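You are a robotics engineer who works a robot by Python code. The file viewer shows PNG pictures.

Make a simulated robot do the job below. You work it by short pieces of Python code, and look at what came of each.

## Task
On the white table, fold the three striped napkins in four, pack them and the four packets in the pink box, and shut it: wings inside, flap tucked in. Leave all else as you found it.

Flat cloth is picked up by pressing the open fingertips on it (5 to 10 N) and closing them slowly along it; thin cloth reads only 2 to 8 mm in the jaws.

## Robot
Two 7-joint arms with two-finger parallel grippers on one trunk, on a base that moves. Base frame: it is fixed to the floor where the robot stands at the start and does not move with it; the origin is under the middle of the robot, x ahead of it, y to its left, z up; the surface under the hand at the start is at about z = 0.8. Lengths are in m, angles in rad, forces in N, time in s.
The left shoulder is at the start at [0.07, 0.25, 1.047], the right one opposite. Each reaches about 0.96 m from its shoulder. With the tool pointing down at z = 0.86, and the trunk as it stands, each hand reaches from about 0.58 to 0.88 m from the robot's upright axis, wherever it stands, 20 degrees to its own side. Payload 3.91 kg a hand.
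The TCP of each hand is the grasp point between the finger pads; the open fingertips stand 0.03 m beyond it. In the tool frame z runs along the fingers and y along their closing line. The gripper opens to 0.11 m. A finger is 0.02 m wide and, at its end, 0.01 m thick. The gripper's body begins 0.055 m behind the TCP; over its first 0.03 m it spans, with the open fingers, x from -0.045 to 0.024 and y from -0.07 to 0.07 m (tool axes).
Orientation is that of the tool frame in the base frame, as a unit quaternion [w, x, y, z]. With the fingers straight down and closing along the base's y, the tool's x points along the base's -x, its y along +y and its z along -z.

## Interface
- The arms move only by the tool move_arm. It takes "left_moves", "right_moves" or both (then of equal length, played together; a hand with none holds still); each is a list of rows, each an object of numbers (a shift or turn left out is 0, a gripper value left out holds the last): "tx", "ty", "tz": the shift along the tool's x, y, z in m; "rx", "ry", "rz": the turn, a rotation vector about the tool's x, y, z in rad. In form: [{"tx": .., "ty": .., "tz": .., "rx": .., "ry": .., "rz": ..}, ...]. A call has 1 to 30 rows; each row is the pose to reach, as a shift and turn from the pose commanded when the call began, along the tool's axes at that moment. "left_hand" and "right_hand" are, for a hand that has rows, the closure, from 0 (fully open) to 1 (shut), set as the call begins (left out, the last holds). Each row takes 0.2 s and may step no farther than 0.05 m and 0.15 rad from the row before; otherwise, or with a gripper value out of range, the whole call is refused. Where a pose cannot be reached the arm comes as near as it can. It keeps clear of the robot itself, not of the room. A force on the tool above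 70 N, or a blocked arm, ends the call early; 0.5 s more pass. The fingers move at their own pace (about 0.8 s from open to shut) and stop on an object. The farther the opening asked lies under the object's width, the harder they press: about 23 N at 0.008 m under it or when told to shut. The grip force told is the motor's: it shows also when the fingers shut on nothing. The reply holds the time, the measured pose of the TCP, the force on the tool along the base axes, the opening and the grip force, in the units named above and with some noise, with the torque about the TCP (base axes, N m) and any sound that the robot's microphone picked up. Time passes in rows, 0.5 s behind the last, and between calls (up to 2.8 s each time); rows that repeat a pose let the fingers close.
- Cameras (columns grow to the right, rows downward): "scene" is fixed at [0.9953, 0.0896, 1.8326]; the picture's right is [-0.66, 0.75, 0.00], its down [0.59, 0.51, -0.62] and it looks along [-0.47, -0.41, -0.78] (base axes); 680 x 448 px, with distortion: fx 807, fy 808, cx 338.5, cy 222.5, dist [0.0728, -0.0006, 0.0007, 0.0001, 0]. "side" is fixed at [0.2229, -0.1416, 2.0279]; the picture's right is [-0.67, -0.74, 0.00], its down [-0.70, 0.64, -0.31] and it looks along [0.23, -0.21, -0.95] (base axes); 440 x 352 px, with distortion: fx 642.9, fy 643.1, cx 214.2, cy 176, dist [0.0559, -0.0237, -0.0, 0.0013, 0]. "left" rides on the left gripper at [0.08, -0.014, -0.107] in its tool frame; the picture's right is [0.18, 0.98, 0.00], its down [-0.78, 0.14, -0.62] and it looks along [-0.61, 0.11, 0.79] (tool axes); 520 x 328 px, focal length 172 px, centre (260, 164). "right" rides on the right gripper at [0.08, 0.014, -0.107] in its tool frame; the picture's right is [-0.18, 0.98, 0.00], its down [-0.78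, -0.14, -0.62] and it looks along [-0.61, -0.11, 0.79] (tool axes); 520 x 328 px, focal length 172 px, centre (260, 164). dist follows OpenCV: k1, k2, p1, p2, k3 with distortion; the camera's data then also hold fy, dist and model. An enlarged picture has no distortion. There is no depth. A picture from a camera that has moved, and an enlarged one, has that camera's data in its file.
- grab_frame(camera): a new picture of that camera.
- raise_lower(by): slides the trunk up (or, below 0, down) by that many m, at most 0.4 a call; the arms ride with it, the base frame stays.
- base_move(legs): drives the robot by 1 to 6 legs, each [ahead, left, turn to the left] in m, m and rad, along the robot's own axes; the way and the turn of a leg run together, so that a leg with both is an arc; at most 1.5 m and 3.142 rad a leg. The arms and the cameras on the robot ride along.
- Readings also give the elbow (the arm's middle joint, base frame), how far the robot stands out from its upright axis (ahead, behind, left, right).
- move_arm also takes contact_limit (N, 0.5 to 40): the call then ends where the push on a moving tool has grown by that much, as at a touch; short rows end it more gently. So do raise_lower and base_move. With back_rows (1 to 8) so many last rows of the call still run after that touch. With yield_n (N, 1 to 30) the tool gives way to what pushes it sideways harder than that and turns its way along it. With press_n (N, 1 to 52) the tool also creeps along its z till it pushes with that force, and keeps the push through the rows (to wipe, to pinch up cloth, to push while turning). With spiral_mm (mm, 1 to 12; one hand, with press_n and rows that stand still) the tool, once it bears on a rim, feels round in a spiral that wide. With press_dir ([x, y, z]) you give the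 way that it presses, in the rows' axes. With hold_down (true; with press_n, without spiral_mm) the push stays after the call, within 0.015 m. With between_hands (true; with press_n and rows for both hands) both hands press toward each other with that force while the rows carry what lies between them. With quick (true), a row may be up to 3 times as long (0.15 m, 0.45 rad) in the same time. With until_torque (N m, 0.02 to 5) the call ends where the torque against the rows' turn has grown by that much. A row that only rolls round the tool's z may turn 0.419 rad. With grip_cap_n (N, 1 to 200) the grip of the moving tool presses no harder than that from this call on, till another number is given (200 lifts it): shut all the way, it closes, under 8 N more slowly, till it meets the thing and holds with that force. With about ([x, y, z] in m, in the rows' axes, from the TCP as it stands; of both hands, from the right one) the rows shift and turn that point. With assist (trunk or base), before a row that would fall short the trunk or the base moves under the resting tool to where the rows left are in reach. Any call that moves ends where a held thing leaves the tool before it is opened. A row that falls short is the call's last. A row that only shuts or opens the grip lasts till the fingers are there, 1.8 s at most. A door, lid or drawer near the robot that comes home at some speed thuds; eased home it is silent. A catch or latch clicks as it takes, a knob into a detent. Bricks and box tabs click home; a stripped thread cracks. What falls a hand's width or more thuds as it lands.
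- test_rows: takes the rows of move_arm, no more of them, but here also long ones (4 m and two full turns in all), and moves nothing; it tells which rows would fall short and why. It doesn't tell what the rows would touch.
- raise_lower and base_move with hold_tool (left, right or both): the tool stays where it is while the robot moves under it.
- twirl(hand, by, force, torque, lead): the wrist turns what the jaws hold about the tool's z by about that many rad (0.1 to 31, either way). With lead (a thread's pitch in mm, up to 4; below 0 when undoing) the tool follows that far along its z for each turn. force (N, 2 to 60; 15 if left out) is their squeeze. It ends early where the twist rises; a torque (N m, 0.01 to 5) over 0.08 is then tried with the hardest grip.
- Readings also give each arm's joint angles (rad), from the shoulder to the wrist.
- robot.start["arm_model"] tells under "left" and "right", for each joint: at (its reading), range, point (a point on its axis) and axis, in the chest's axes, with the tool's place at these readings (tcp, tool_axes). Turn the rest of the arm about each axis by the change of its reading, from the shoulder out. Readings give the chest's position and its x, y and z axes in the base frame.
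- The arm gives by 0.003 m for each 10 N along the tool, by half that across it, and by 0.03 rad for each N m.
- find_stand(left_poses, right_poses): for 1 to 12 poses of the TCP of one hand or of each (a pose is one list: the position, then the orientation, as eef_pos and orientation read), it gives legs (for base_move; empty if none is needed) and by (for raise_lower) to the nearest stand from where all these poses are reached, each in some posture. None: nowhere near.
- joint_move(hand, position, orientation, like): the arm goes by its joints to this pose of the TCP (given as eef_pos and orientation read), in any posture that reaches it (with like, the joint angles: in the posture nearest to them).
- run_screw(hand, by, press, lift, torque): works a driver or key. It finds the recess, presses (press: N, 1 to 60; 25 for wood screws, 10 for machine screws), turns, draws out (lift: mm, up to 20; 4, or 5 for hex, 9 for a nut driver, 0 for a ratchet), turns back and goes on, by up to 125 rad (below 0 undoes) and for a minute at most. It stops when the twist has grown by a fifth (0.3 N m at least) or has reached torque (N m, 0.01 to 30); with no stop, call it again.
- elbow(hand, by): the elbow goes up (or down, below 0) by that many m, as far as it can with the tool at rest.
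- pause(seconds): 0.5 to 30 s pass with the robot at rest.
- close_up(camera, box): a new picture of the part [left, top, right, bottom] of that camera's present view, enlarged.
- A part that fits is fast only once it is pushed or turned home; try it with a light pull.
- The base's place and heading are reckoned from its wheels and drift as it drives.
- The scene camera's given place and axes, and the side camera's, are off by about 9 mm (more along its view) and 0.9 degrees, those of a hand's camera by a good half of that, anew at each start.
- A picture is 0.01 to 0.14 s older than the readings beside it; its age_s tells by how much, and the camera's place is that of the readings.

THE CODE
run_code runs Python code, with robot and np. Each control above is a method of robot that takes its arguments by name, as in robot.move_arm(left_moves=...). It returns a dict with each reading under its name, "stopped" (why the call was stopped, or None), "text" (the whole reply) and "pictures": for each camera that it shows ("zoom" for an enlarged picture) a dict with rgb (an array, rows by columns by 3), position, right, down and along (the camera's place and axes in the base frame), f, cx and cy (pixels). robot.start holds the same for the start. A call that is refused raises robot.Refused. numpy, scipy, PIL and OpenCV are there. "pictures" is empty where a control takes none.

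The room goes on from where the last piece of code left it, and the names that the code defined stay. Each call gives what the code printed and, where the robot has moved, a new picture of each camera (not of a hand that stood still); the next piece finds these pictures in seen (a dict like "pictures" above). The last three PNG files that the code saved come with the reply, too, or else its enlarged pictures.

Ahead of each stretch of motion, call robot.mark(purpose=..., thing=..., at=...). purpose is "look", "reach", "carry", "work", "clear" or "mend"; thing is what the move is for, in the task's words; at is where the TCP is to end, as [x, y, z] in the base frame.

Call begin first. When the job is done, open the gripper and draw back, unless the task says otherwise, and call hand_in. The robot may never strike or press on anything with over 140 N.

Request:
begin()

```text
The code runs in /workdir/runs/start0.
time_s: 0.0
left_eef_pos: [0.4962, -0.0713, 0.9493]
left_orientation: [0.001, -0.004, 1.0, 0.001]
left_force: [0.0, 0.0, 0.0]
left_wrist_torque: [0.0, 0.0, 0.0]
left_gripper_width: 0.11
left_gripper_force: 0.0
left_joint angles: [1.691, 0.169, -1.461, 1.703, 1.702, -1.682, 1.555]
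left_elbow: [0.464, 0.2978, 1.097]
right_eef_pos: [0.4359, -0.4724, 0.9629]
right_orientation: [-0.004, -0.004, 1.0, 0.0]
right_force: [0.0, 0.0, 0.0]
right_wrist_torque: [0.0, 0.0, 0.0]
right_gripper_width: 0.11
right_gripper_force: 0.1
right_joint angles: [2.454, 1.468, -2.203, 2.039, 1.758, -1.761, 0.55]
right_elbow: [0.1151, -0.646, 1.0839]
trunk travel left (down, up): [-0.482, 0.458]
robot x, y, heading: [-0.0019, 0.0043, -0.001]
stands out: [0.55, 0.29, 0.35, 0.72]
chest position: [0.0035, -0.0019, 1.0467]
chest axes: [[1.0, 0.0, -0.0033], [0.0, 1.0, 0.0019], [0.0033, -0.0019, 1.0]]
at 0 s; pictures: scene, right, left, side
```

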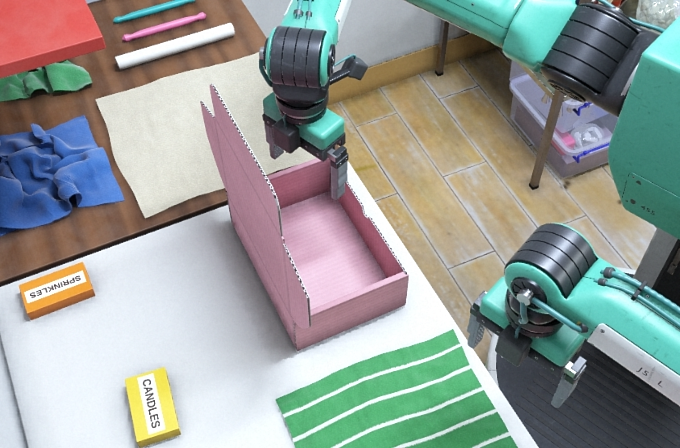

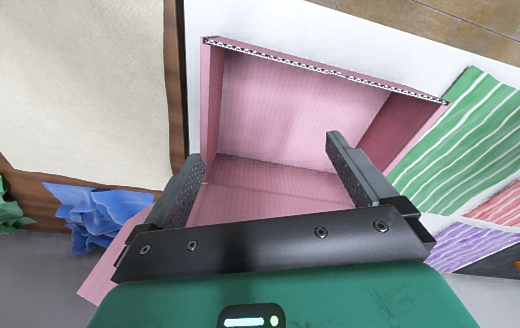

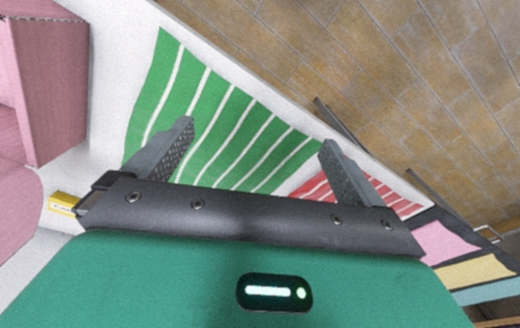

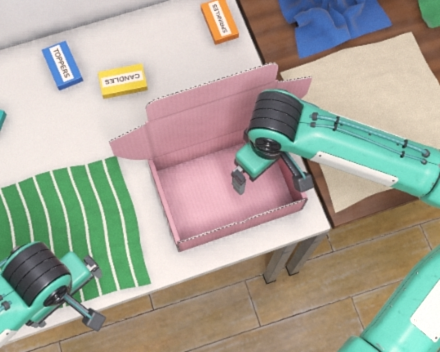

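```python
import numpy as np, cv2, json
from PIL import Image
print(robot.start.keys())
for k,v in robot.start['pictures'].items():
    print(k,{a:(b if a!='rgb' else b.shape) for a,b in v.items()})
print(json.dumps(robot.start['arm_model'],default=lambda o:o.tolist() if hasattr(o,'tolist') else str(o)))
print(robot.start['text'])
P0=robot.start['pictures']
def up(p,s,name):
    im=Image.fromarray(p['rgb']); im=im.resize((im.width*s,im.height*s),Image.LANCZOS); im.save(name)
up(P0['scene'],2,'a.png');up(P0['side'],3,'b.png');up(P0['right'],3,'c.png')
```

```text
dict_keys(['stopped', 'text', 'time_s', 'left_eef_pos', 'left_orientation', 'left_force', 'left_wrist_torque', 'left_gripper_width', 'left_gripper_force', 'left_joint angles', 'left_elbow', 'right_eef_pos', 'right_orientation', 'right_force', 'right_wrist_torque', 'right_gripper_width', 'right_gripper_force', 'right_joint angles', 'right_elbow', 'trunk travel left (down, up)', 'robot x, y, heading', 'stands out', 'chest position', 'chest axes', 'pictures', 'arm_model'])
scene {'position': array([0.9953, 0.0896, 1.8326]), 'right': array([-0.6559,  0.7549,  0.    ]), 'down': array([ 0.59  ,  0.5126, -0.6238]), 'along': array([-0.4709, -0.4091, -0.7816]), 'f': 807.0, 'cx': 338.5, 'cy': 222.5, 'fy': 808.0, 'dist': array([ 0.0728, -0.0006,  0.0007,  0.0001,  0.    ]), 'model': 'radial', 'age_s': 0.07, 'rgb': (448, 680, 3)}
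right {'position': array([ 0.3578, -0.4591,  1.0715]), 'right': array([ 0.169 ,  0.9856, -0.0026]), 'down': array([ 0.7817, -0.1325,  0.6095]), 'along': array([ 0.6003, -0.105 , -0.7928]), 'f': 171.6, 'cx': 260.0, 'cy': 164.0, 'age_s': 0.045, 'rgb': (328, 520, 3)}
left {'position': array([ 0.4162, -0.0876,  1.058 ]), 'right': array([-1.841e-01,  9.829e-01, -3.000e-04]), 'down': array([0.7741, 0.1453, 0.6163]), 'along': array([ 0.6057,  0.1133, -0.7876]), 'f': 171.6, 'cx': 260.0, 'cy': 164.0, 'age_s': 0.023, 'rgb': (328, 520, 3)}
side {'position': array([ 0.2229, -0.1416,  2.0279]), 'right': array([-0.671 , -0.7415,  0.    ]), 'down': array([-0.7049,  0.6379, -0.3101]), 'along': array([ 0.2299, -0.2081, -0.9507]), 'f': 642.9, 'cx': 214.2, 'cy': 176.0, 'fy': 643.1, 'dist': array([ 0.0559, -0.0237, -0.    ,  0.0013,  0.    ]), 'model': 'radial', 'age_s': 0.117, 'rgb': (352, 440, 3)}
{"left": {"at": [1.6921, 0.16912, -1.46136, 1.70414, 1.70239, -1.6818, 1.55509], "range": [[-1.15192, 2.96706], [-0.40143, 2.56563], [-2.56563, 2.56563], [0.03491, 2.51327], [-2.86234, 2.86234], [-2.00713, 2.00713], [-3.00197, 3.00197]], "point": [[0.0665, 0.1764, 0.0002], [0.0665, 0.252, 0.0001], [0.1839, 0.2722, 0.0147], [0.4608, 0.2998, 0.0516], [0.4831, 0.183, 0.0678], [0.4884, -0.0669, 0.0964], [0.4888, -0.0671, 0.0414]], "axis": [[0.0, -1.0, 0.0019], [-0.1243, 0.0019, 0.9922], [-0.9781, -0.1685, -0.1222], [0.1418, -0.1096, -0.9838], [-0.0209, 0.9933, -0.1137], [-0.9997, -0.022, -0.0083], [-0.0083, 0.0028, 1.0]], "slides": [false, false, false, false, false, false, false], "tcp": [0.4899, -0.0675, -0.0936], "tool_axes": [[-0.9999, -0.0062, -0.0083], [-0.0062, 1.0, -0.0029], [0.0083, -0.0028, -1.0]]}, "right": {"at": [2.45446, 1.46817, -2.20208, 2.0382, 1.75702, -1.76069, 0.55065], "range":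 [[-1.15192, 2.96706], [-0.40143, 2.56563], [-2.56563, 2.56563], [0.03491, 2.51327], [-2.86234, 2.86234], [-2.00713, 2.00713], [-3.00197, 3.00197]], "point": [[0.0665, -0.1724, 0.0009], [0.0665, -0.248, 0.001], [0.0743, -0.3673, 0.0108], [0.1117, -0.6441, 0.0386], [0.2201, -0.5993, 0.0643], [0.4295, -0.4679, 0.1112], [0.4294, -0.4681, 0.0562]], "axis": [[0.0, -1.0, 0.0019], [0.7752, -0.0012, -0.6317], [0.0648, -0.9946, 0.0814], [-0.255, 0.0624, 0.9649], [0.8321, 0.5224, 0.1862], [0.5311, -0.8473, 0.0033], [-0.0005, -0.0043, -1.0]], "slides": [false, false, false, false, false, false, false], "tcp": [0.4294, -0.4687, -0.0788], "tool_axes": [[-1.0, -0.0093, 0.0005], [-0.0093, 0.9999, -0.0043], [-0.0005, -0.0043, -1.0]]}}
time_s: 0.0
left_eef_pos: [0.4962, -0.0713, 0.9493]
left_orientation: [0.001, -0.004, 1.0, 0.001]
left_force: [0.0, 0.0, 0.0]
left_wrist_torque: [0.0, 0.0, 0.0]
left_gripper_width: 0.11
left_gripper_force: 0.0
left_joint angles: [1.691, 0.169, -1.461, 1.703, 1.702, -1.682, 1.555]
left_elbow: [0.464, 0.2978, 1.097]
right_eef_pos: [0.4359, -0.4724, 0.9629]
right_orientation: [-0.004, -0.004, 1.0, 0.0]
right_force: [0.0, 0.0, 0.0]
right_wrist_torque: [0.0, 0.0, 0.0]
right_gripper_width: 0.11
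right_gripper_force: 0.1
right_joint angles: [2.454, 1.468, -2.203, 2.039, 1.758, -1.761, 0.55]
right_elbow: [0.1151, -0.646, 1.0839]
trunk travel left (down, up): [-0.482, 0.458]
robot x, y, heading: [-0.0019, 0.0043, -0.001]
stands out: [0.55, 0.29, 0.35, 0.72]
chest position: [0.0035, -0.0019, 1.0467]
chest axes: [[1.0, 0.0, -0.0033], [0.0, 1.0, 0.0019], [0.0033, -0.0019, 1.0]]
at 0 s; pictures: a.png, b.png, c.png
```

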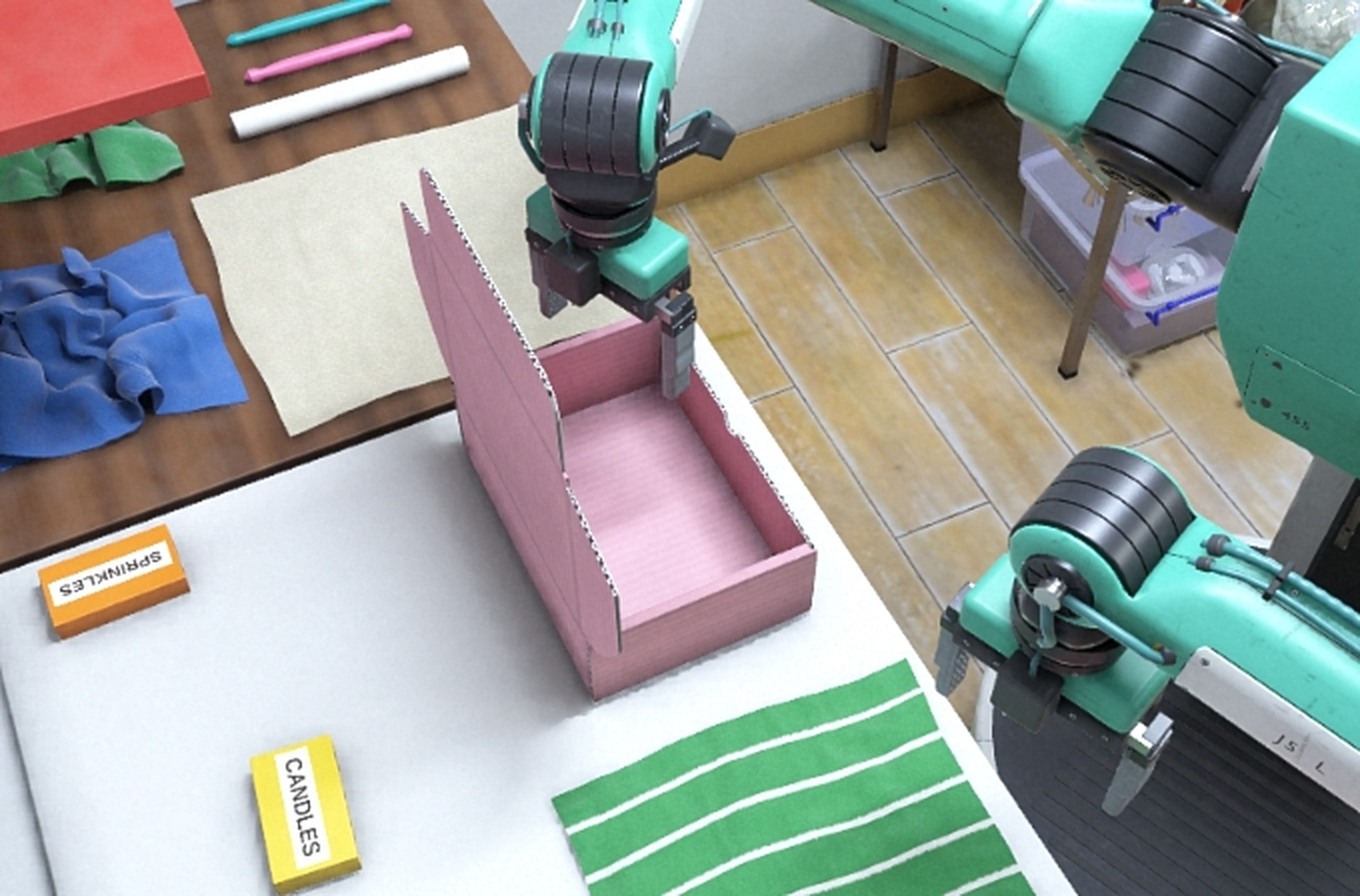

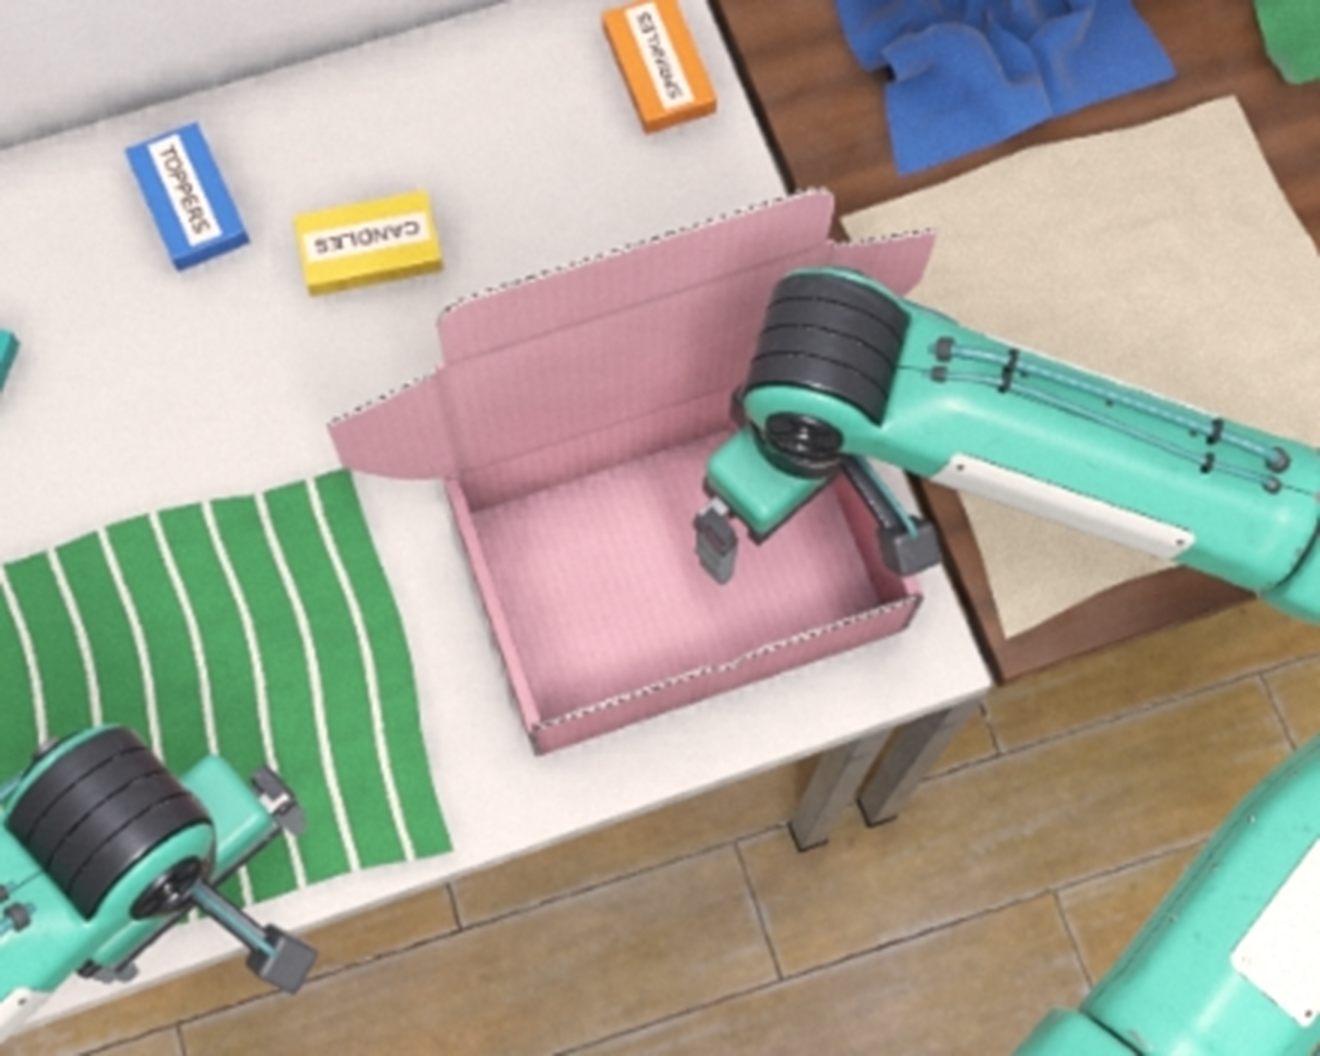

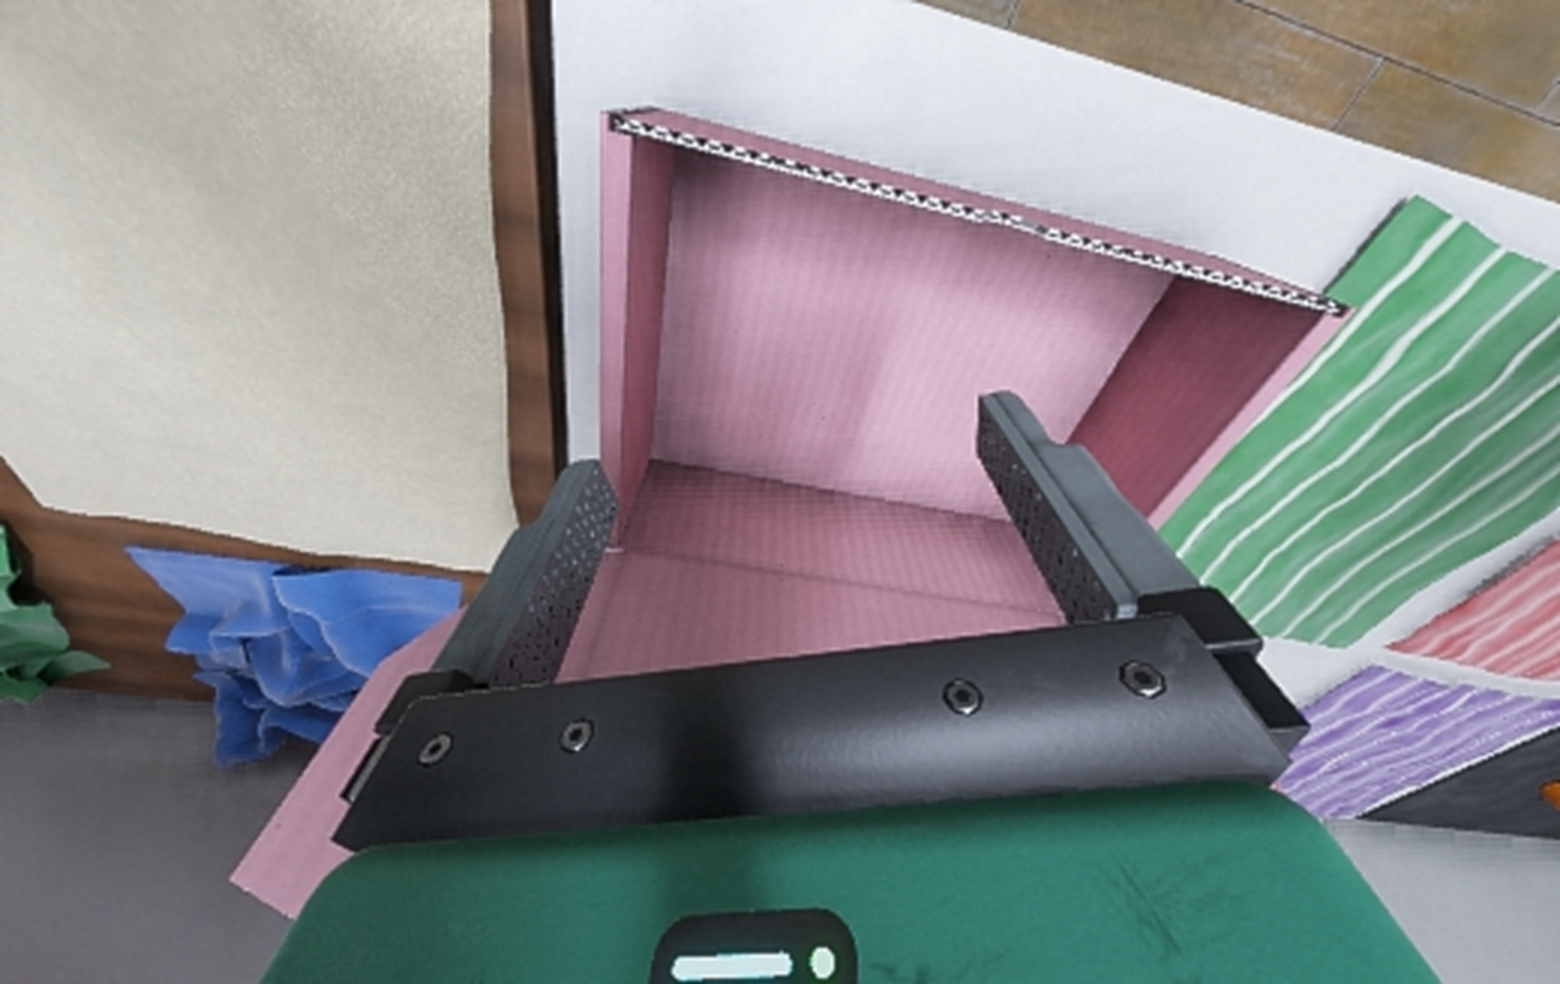

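```python
from scipy.spatial.transform import Rotation as Rot
def camK(p):
    K=np.array([[p['f'],0,p['cx']],[0,p.get('fy',p['f']),p['cy']],[0,0,1.]])
    d=np.array(p.get('dist',np.zeros(5)),float)
    R=np.array([p['right'],p['down'],p['along']],float)
    return K,d,R,np.array(p['position'],float)
def ray(p,u,v):
    K,d,R,t=camK(p)
    x=cv2.undistortPoints(np.array([[[u,v]]],float),K,d)[0,0]
    r=R.T@np.array([x[0],x[1],1.]); return t,r/np.linalg.norm(r)
def onz(p,u,v,z):
    t,r=ray(p,u,v); return t+r*(z-t[2])/r[2]
def proj(p,X):
    K,d,R,t=camK(p); X=np.atleast_2d(np.array(X,float))
    c=(X-t)@R.T
    x=c[:,0]/c[:,2]; y=c[:,1]/c[:,2]; r2=x*x+y*y
    k=1+d[0]*r2+d[1]*r2**2+d[4]*r2**3
    xd=x*k+2*d[2]*x*y+d[3]*(r2+2*x*x); yd=y*k+d[2]*(r2+2*y*y)+2*d[3]*x*y
    uv=np.stack([K[0,0]*xd+K[0,2],K[1,1]*yd+K[1,2]],1)
    uv[(c[:,2]<=0.01)|(r2>(9 if not d.any() else 1))]=-1e4
    return uv
def tri(obs):
    A=np.zeros((3,3));b=np.zeros(3);rs=[]
    for p,u,v in obs:
        t,r=ray(p,u,v);M=np.eye(3)-np.outer(r,r);A+=M;b+=M@t;rs.append((t,M))
    X=np.linalg.solve(A,b); return X,[round(float(np.linalg.norm(M@(X-t))),4) for t,M in rs]
def ortho(p,z,xr,yr,res=0.001,grid=0.1):
    # picture: up = +x, left = +y
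    xs=np.arange(xr[1],xr[0],-res); ys=np.arange(yr[1],yr[0],-res)
    X,Y=np.meshgrid(xs,ys,indexing='ij')
    uv=proj(p,np.stack([X.ravel(),Y.ravel(),np.full(X.size,z)],1)).astype(np.float32)
    im=cv2.remap(p['rgb'],uv[:,0].reshape(X.shape),uv[:,1].reshape(X.shape),cv2.INTER_CUBIC)
    im=np.ascontiguousarray(im)
    if grid:
        for x in np.arange(np.ceil(xr[0]/grid)*grid,xr[1],grid):
            r=int(round((xr[1]-x)/res)); cv2.line(im,(0,r),(im.shape[1],r),(255,255,0),1); cv2.putText(im,'%.2f'%x,(2,r-2),0,0.45,(255,0,0),1)
        for y in np.arange(np.ceil(yr[0]/grid)*grid,yr[1],grid):
            c=int(round((yr[1]-y)/res)); cv2.line(im,(c,0),(c,im.shape[0]),(255,255,0),1); cv2.putText(im,'%.2f'%y,(c+2,12),0,0.45,(255,0,0),1)
    return im
def save(im,n): Image.fromarray(im).save(n)
xr=(0.1,1.4);yr=(-1.0,0.9)
save(np.vstack([ortho(P0['scene'],0.8,xr,yr,0.002),ortho(P0['side'],0.8,xr,yr,0.002)]),'a.png')
save(np.vstack([ortho(P0['left'],0.8,xr,yr,0.002),ortho(P0['right'],0.8,xr,yr,0.002)]),'b.png')
up(P0['left'],3,'c.png')
```

```text
at 0 s; pictures: a.png, b.png, c.png
```

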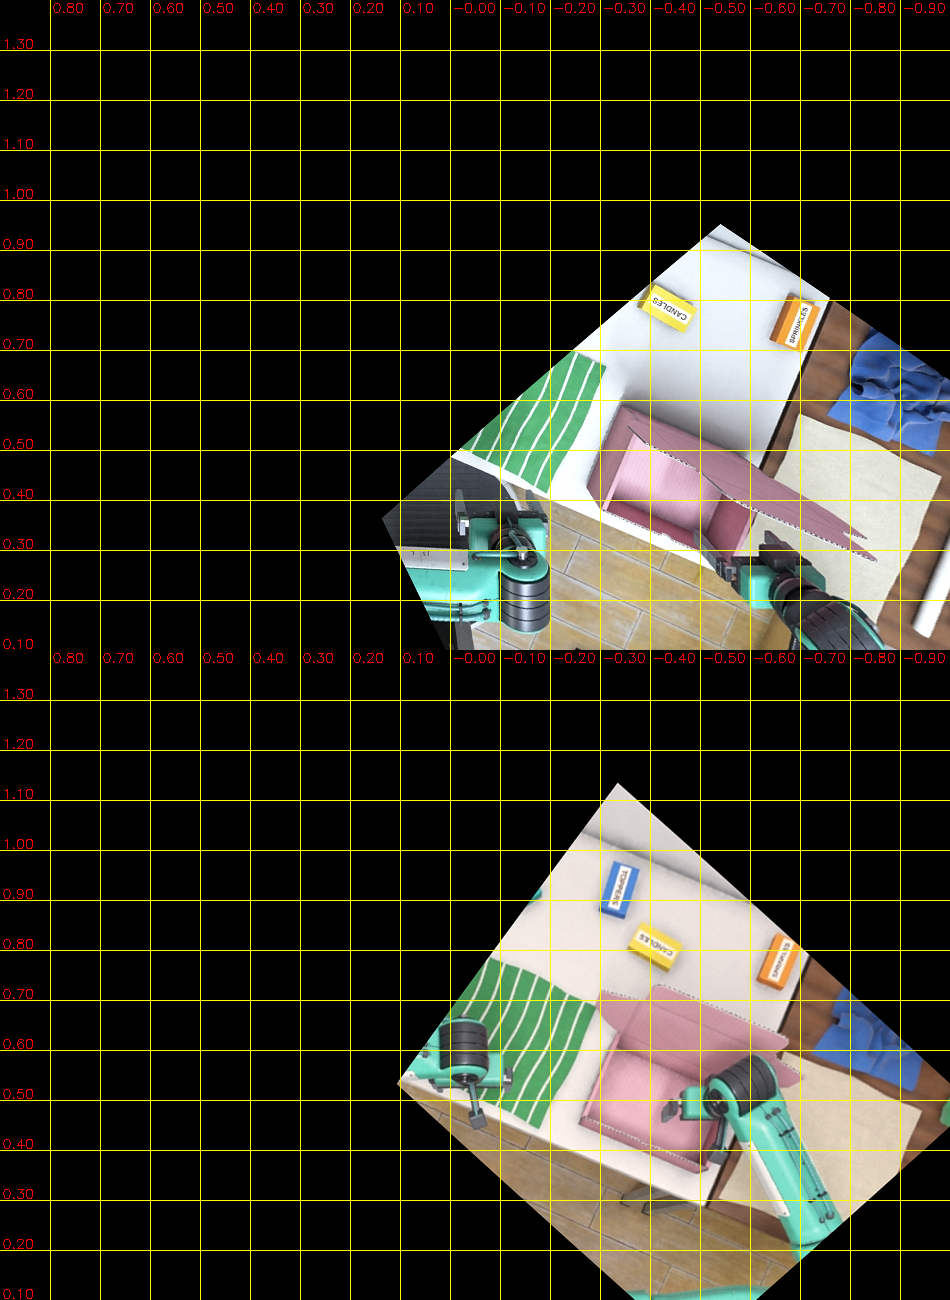

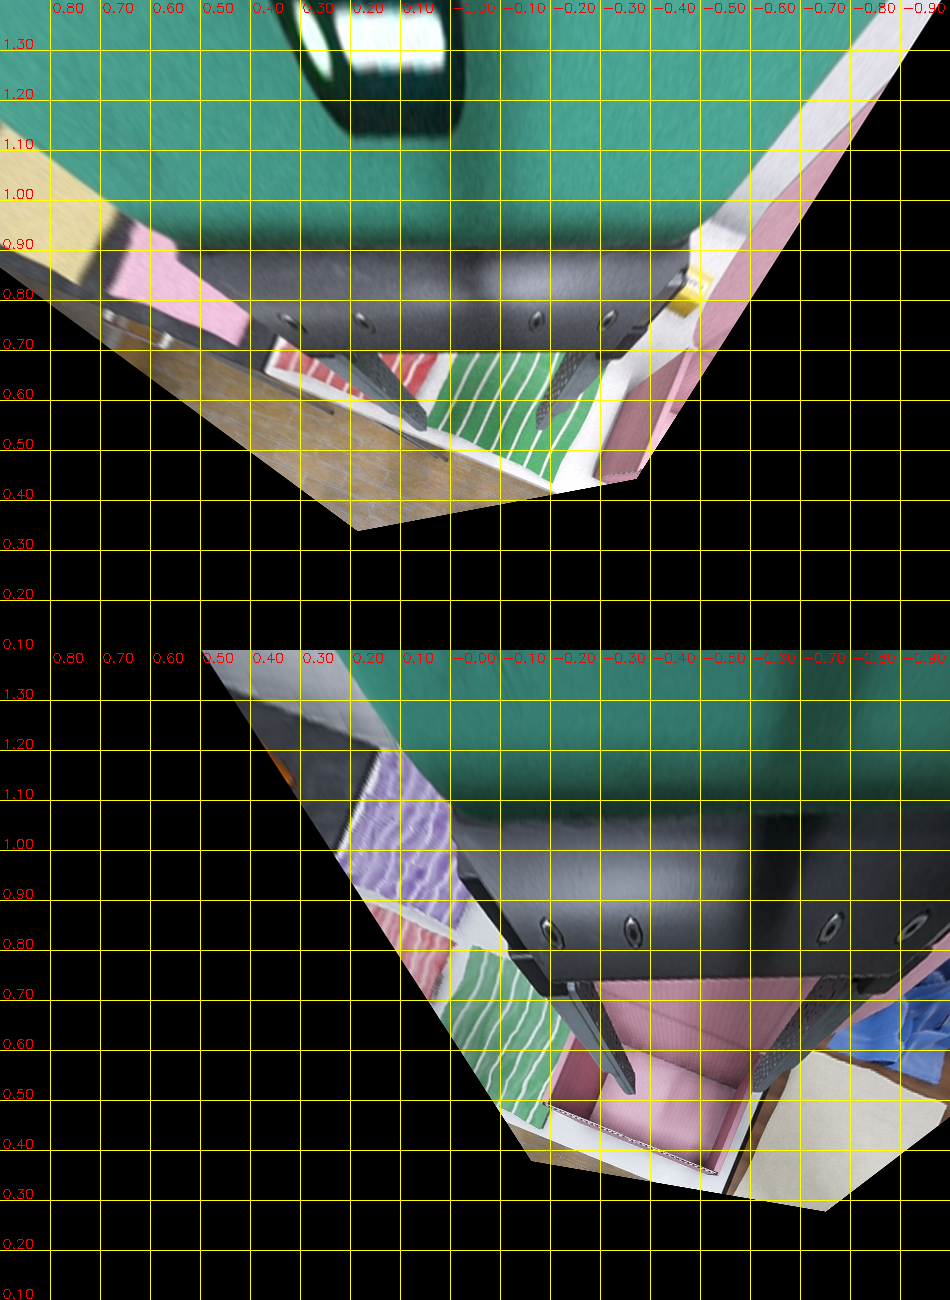

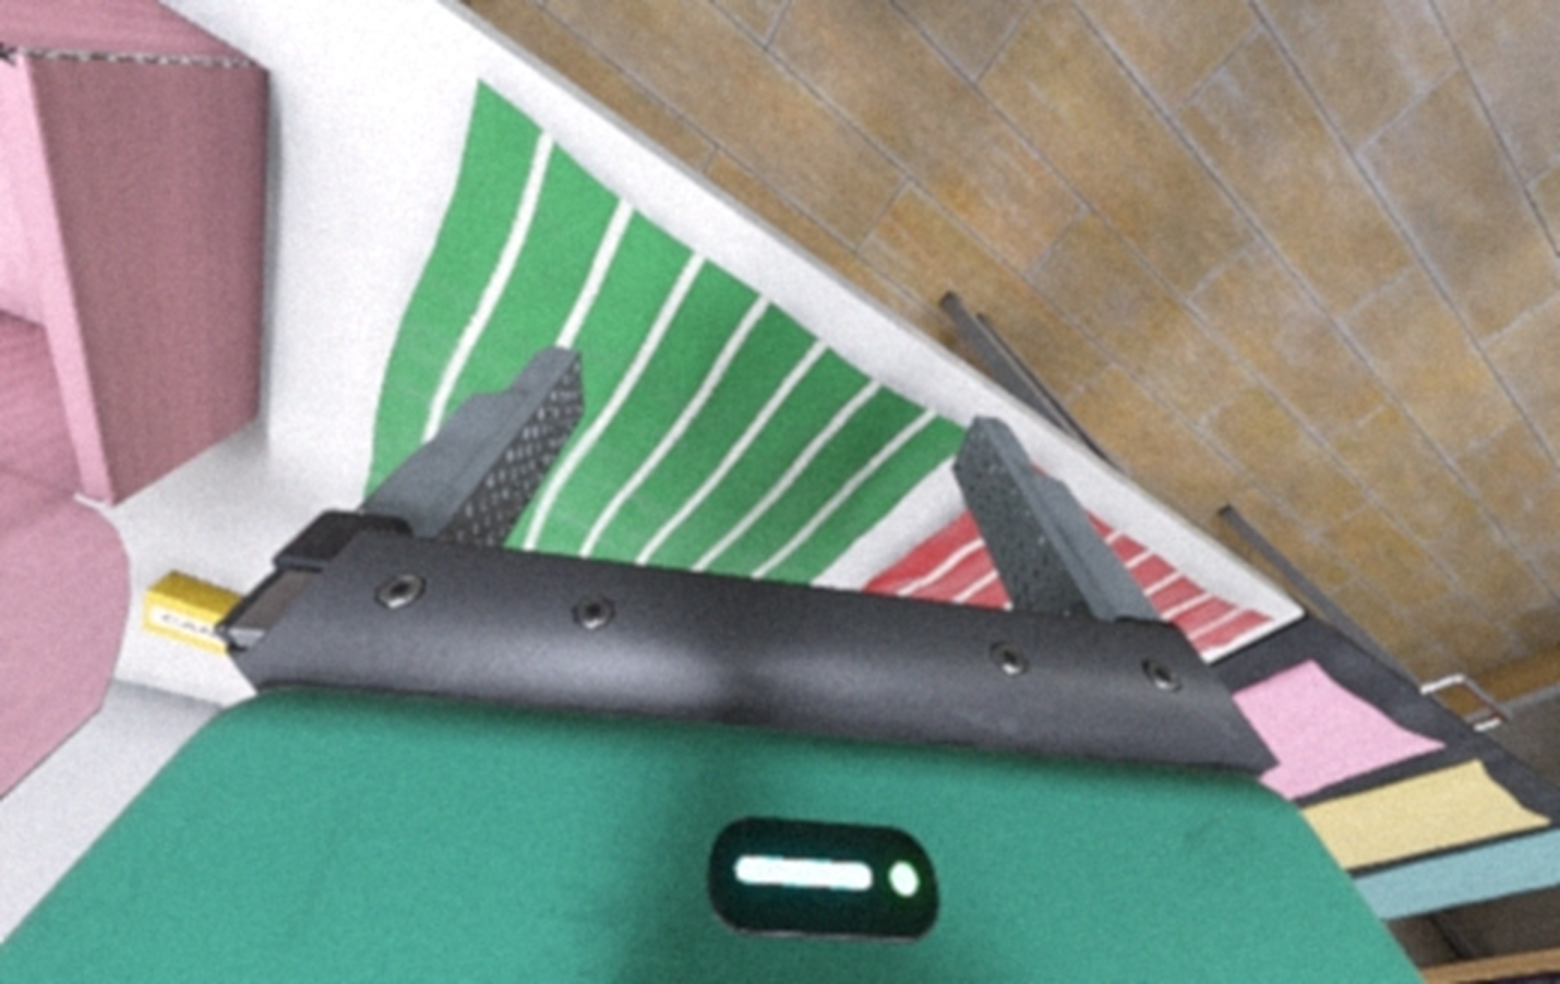

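```python
def cu(cam,box):
    r=robot.close_up(camera=cam,box=[int(b) for b in box]); return r['pictures']['zoom']
z1=cu('scene',[180,70,430,360]); print({a:(b if a!='rgb' else b.shape) for a,b in z1.items()})
z2=cu('side',[95,50,335,265]); print({a:(b if a!='rgb' else b.shape) for a,b in z2.items()})
z3=cu('right',[170,10,470,210]); print({a:(b if a!='rgb' else b.shape) for a,b in z3.items()})
save(z1['rgb'],'a.png');save(z2['rgb'],'b.png');save(z3['rgb'],'c.png')
```

```text
{'position': array([0.9953, 0.0896, 1.8326]), 'right': array([-0.6559,  0.7549,  0.    ]), 'down': array([ 0.59  ,  0.5126, -0.6238]), 'along': array([-0.4709, -0.4091, -0.7816]), 'f': 1254.1, 'cx': 391.7, 'cy': 236.1, 'age_s': 0.07, 'rgb': (449, 680, 3)}
{'position': array([ 0.2229, -0.1416,  2.0279]), 'right': array([-0.671 , -0.7415,  0.    ]), 'down': array([-0.7049,  0.6379, -0.3101]), 'along': array([ 0.2299, -0.2081, -0.9507]), 'f': 1050.8, 'cx': 218.8, 'cy': 205.4, 'age_s': 0.117, 'rgb': (351, 440, 3)}
{'position': array([ 0.3578, -0.4591,  1.0715]), 'right': array([ 0.169 ,  0.9856, -0.0026]), 'down': array([ 0.7817, -0.1325,  0.6095]), 'along': array([ 0.6003, -0.105 , -0.7928]), 'f': 281.4, 'cx': 161.6, 'cy': 252.6, 'age_s': 0.045, 'rgb': (328, 520, 3)}
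at 0 s; pictures: a.png, b.png, c.png
```

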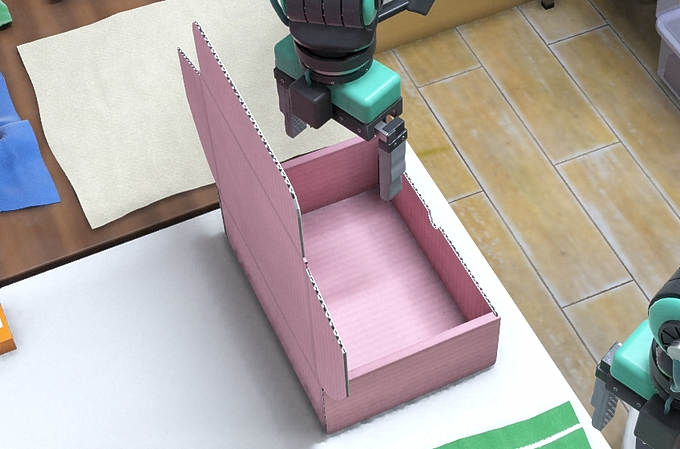

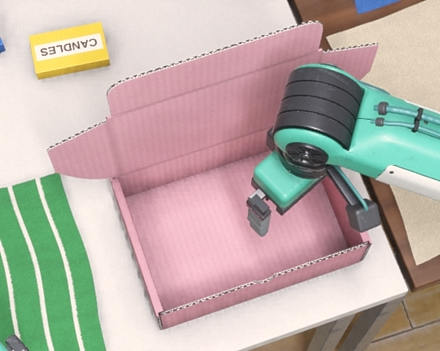

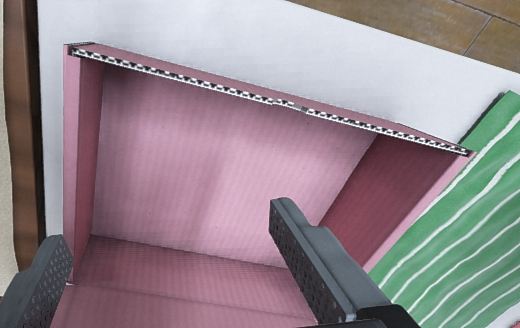

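```python
SZ={'scene':(680,448),'side':(440,352),'left':(520,328),'right':(520,328)}
FC={k:(P0[k]['f'],P0[k]['cx'],P0[k]['cy']) for k in SZ}
def hires(cam,s=3,box=None):
    W,H=SZ[cam]; f,cx,cy=FC[cam]
    if box is None: box=[0,0,W,H]
    w,h=W/s,H/s
    nx=max(1,int(np.ceil((box[2]-box[0]-w)/(w*0.9)))+1); ny=max(1,int(np.ceil((box[3]-box[1]-h)/(h*0.9)))+1)
    OW,OH=int((box[2]-box[0])*s),int((box[3]-box[1])*s)
    out=np.zeros((OH,OW,3),np.float32); wt=np.zeros((OH,OW),np.float32)
    F=f*s; CX=(cx-box[0])*s; CY=(cy-box[1])*s
    for x0 in np.linspace(box[0],max(box[0],box[2]-w),nx):
        for y0 in np.linspace(box[1],max(box[1],box[3]-h),ny):
            z=cu(cam,[x0,y0,min(W,x0+w),min(H,y0+h)])
            a=F/z['f']; M=np.array([[a,0,CX-a*z['cx']],[0,a,CY-a*z['cy']]])
            hh,ww=z['rgb'].shape[:2]
            m=np.minimum.outer(np.minimum(np.arange(hh),np.arange(hh)[::-1]),np.minimum(np.arange(ww),np.arange(ww)[::-1])).astype(np.float32).clip(0,15)
            mm=cv2.warpAffine(m,M,(OW,OH))
            out+=cv2.warpAffine(z['rgb'].astype(np.float32),M,(OW,OH),flags=cv2.INTER_CUBIC,borderMode=cv2.BORDER_REPLICATE)*mm[...,None]; wt+=mm
    rgb=(out/np.maximum(wt,1e-6)[...,None]).clip(0,255).astype(np.uint8)
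    return dict(rgb=rgb,position=z['position'],right=z['right'],down=z['down'],along=z['along'],f=F,cx=CX,cy=CY)
import time; t=time.time()
H0={c:hires(c,s) for c,s in [('scene',2.5),('side',3.5),('right',3),('left',3)]}
print(time.time()-t)
save(H0['scene']['rgb'],'a.png');save(H0['side']['rgb'],'b.png');save(H0['right']['rgb'],'c.png')
```

```text
14.212710857391357
at 0 s; pictures: a.png, b.png, c.png
```

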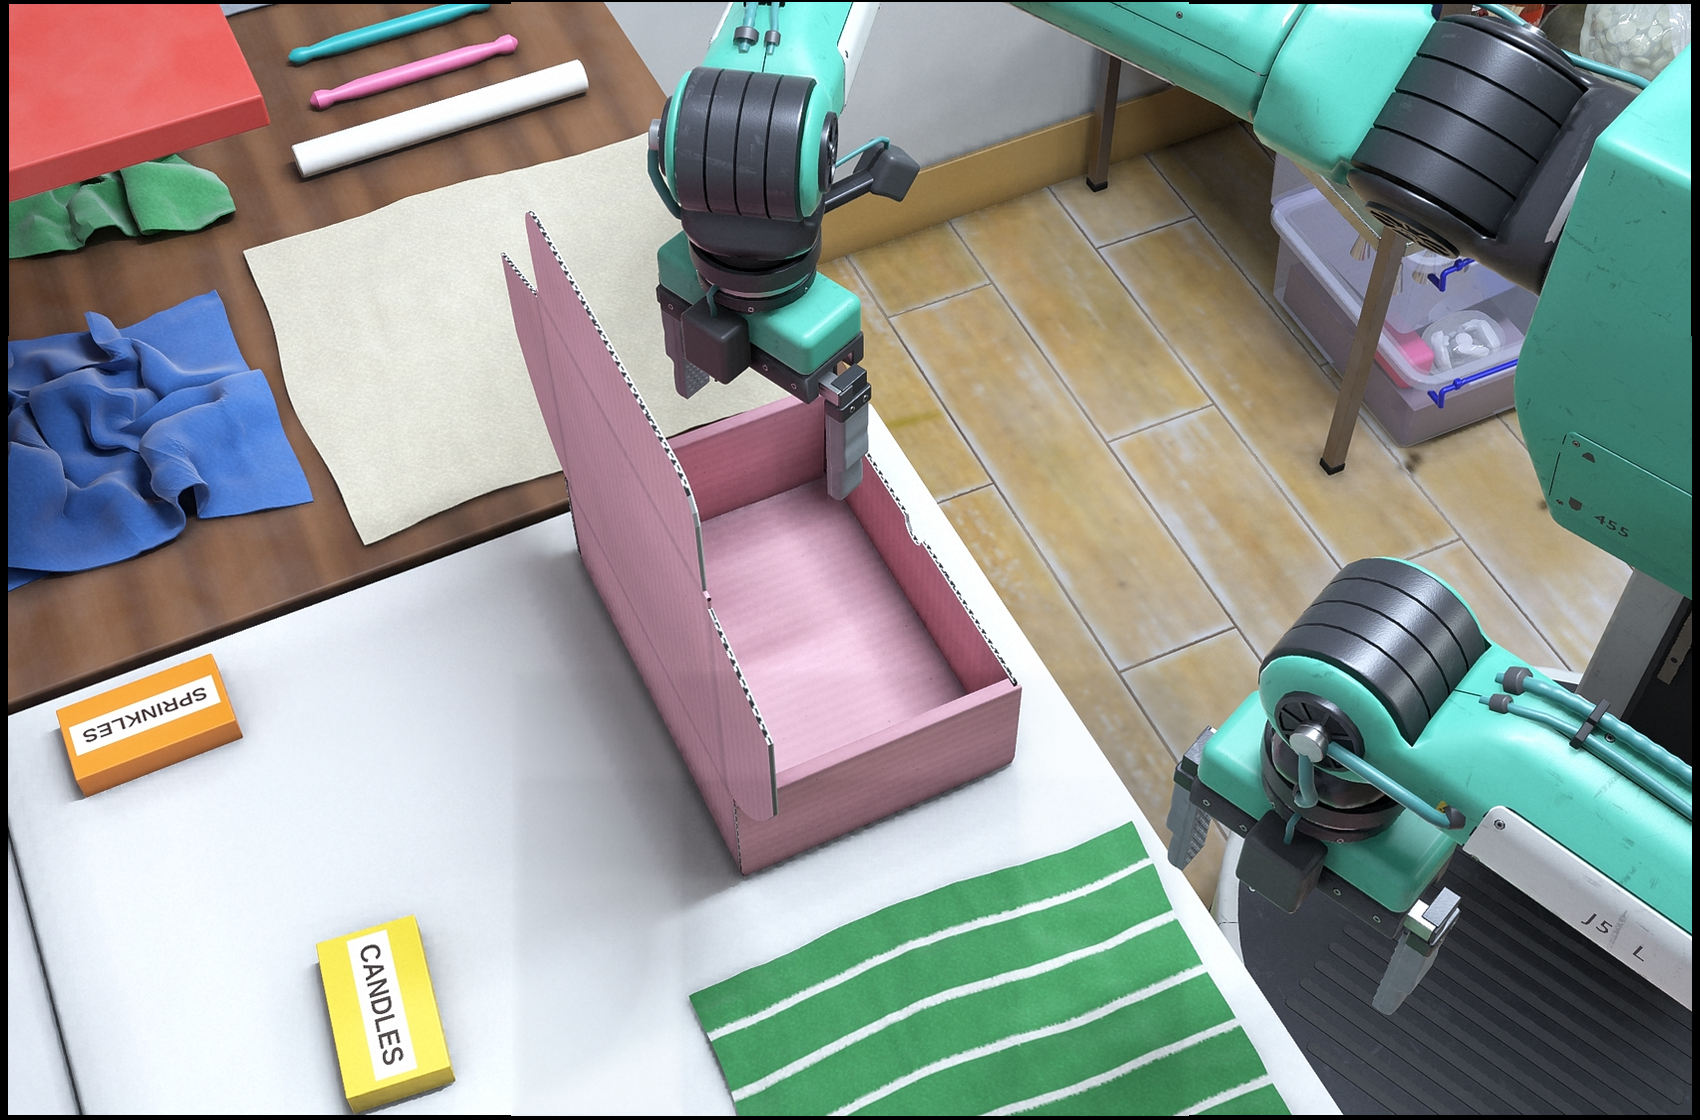

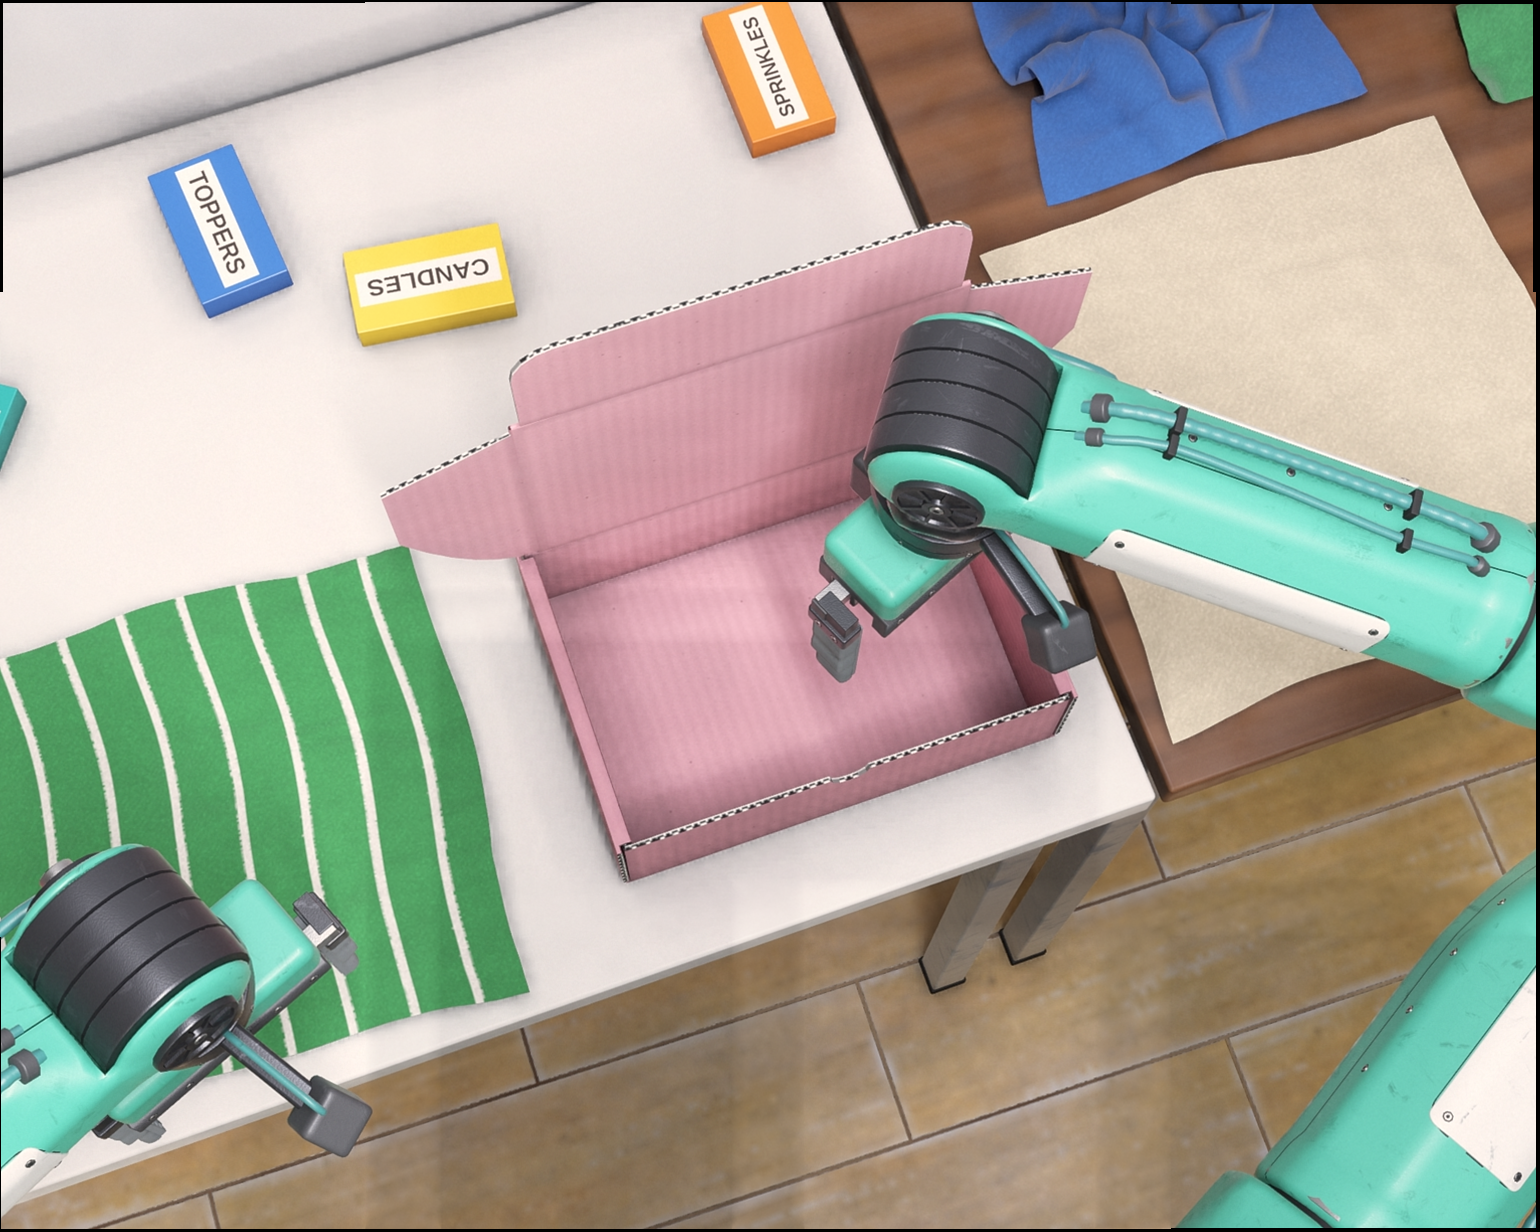

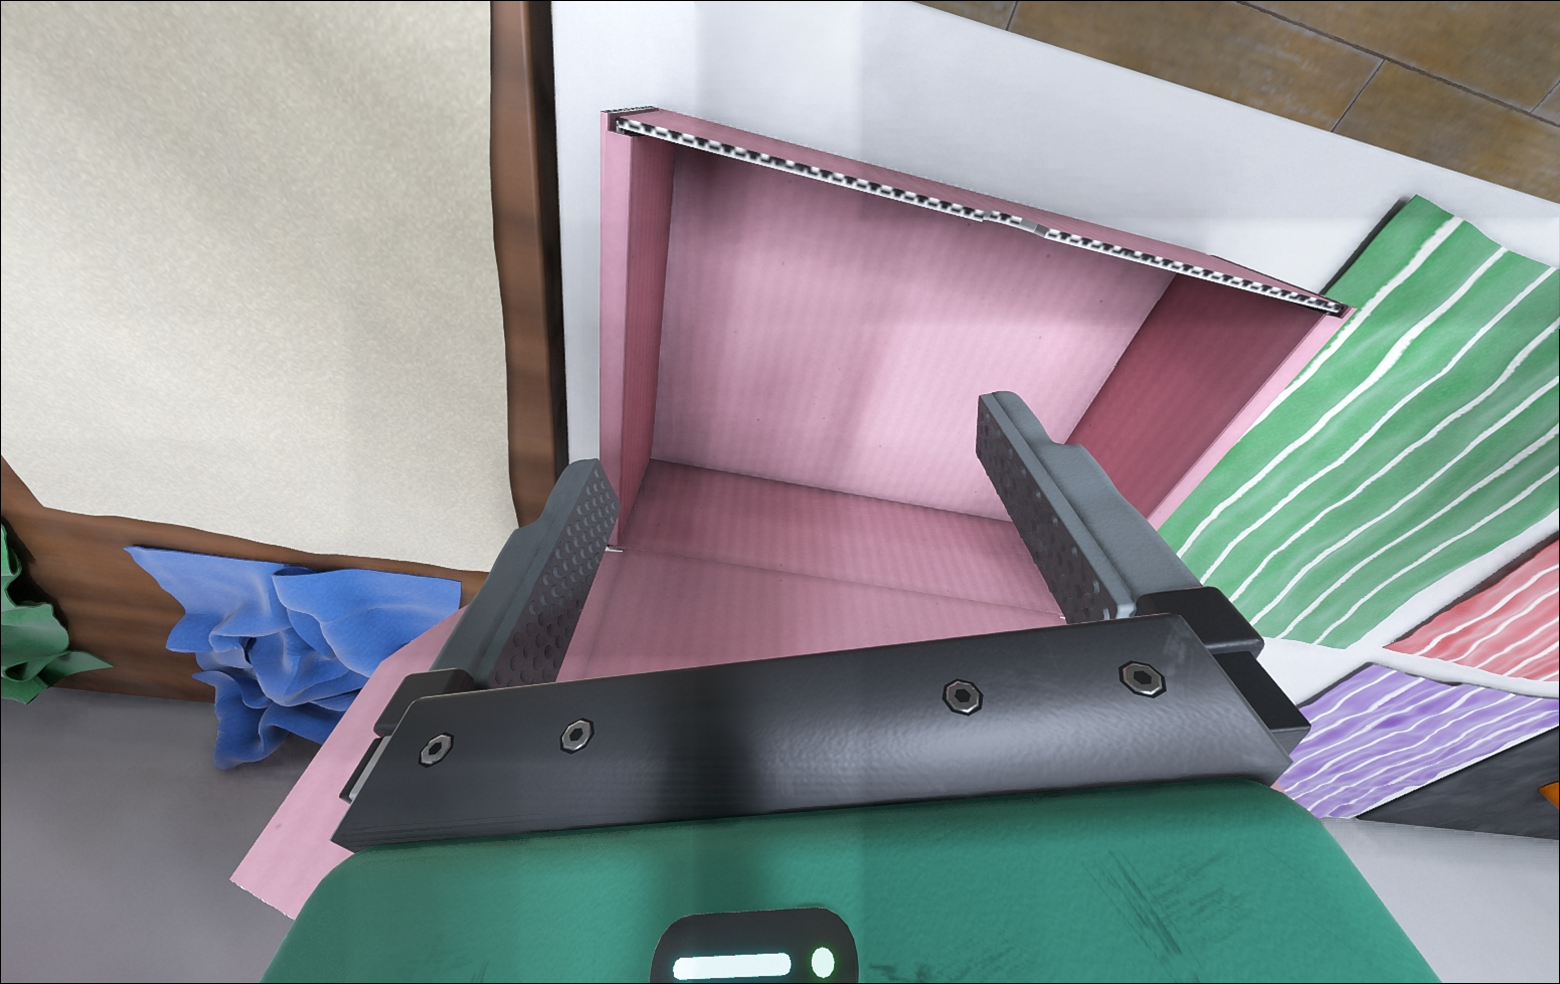

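```python
save(H0['left']['rgb'],'a.png')
S,D,Rr,L=H0['scene'],H0['side'],H0['right'],H0['left']
def T(n,obs): 
    X,e=tri(obs); print(n,X.round(4),e); return X
T('green near right',[(S,1132,822),(D,528,992),(Rr,1416,196),(L,481,79)])
T('green near right',[(Rr,1416,196),(L,481,79)])
T('green near right',[(S,1132,822),(D,528,992)])
T('green far right',[(S,690,997),(D,409,547)])
T('box FL top',[(S,1021,686),(D,617,850),(Rr,1354,310)])
T('box FL bot',[(S,1014,761),(D,625,882),(L,268,68)])
T('box FR top',[(D,1077,693),(Rr,601,111)])
T('wing L tip',[(S,772,741),(D,381,496)])
T('wing R tip',[(S,503,254),(D,1091,269),(Rr,231,880)])
T('lid L top',[(S,709,596),(D,511,428)])
T('lid R top',[(S,538,294),(D,969,283)])
T('cream corner',[(S,364,544),(D,981,256)])
T('cream corner2',[(S,244,251),(D,1434,116),(Rr,44,507)])
T('blue corner',[(S,312,501),(D,1050,205),(Rr,461,582)])
T('candles',[(S,414,916),(D,515,302)]);T('candles',[(S,317,944),(D,497,224)]);T('candles',[(S,451,1066),(D,360,332)]);T('candles',[(S,348,1099),(D,343,254)])
T('spr',[(S,212,655),(D,835,118)]);T('spr',[(S,235,719),(D,751,142)]);T('spr',[(S,78,780),(D,702,17)])
```

```text
green near right [ 0.4341 -0.1865  0.8211] [0.0073, 0.0112, 0.0099, 0.0066]
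green near right [ 0.4354 -0.1957  0.8176] [0.002, 0.002]
green near right [ 0.4352 -0.1779  0.8386] [0.0027, 0.0027]
green far right [ 0.6753 -0.2938  0.8286] [0.0055, 0.0055]
box FL top [ 0.4462 -0.2629  0.8928] [0.0095, 0.0087, 0.0099]
box FL bot [ 0.4443 -0.2553  0.8359] [0.0029, 0.0032, 0.0024]
box FR top [ 0.3531 -0.509   0.8592] [0.0096, 0.0096]
wing L tip [ 0.6237 -0.2734  1.0413] [0.0048, 0.0048]
wing R tip [ 0.4814 -0.6102  1.0353] [0.009, 0.0077, 0.0041]
lid L top [ 0.5974 -0.3356  1.0728] [0.0056, 0.0056]
lid R top [ 0.5098 -0.5434  1.0733] [0.0064, 0.0064]
cream corner [ 0.588  -0.659   0.8388] [0.0075, 0.0075]
cream corner2 [ 0.4721 -0.9244  0.8397] [0.0103, 0.0068, 0.0046]
blue corner [ 0.5839 -0.7184  0.83  ] [0.0073, 0.0084, 0.0032]
candles [ 0.7448 -0.4337  0.8461] [0.0062, 0.0062]
candles [ 0.7905 -0.459   0.8471] [0.007, 0.007]
candles [ 0.7904 -0.3545  0.8447] [0.0054, 0.0054]
candles [ 0.8369 -0.3799  0.8444] [0.0066, 0.0066]
spr [ 0.7084 -0.6528  0.8507] [0.0076, 0.0076]
spr [ 0.7289 -0.6041  0.853 ] [0.0076, 0.0076]
spr [ 0.8134 -0.6403  0.8503] [0.0075, 0.0075]
at 0 s; pictures: a.png
```

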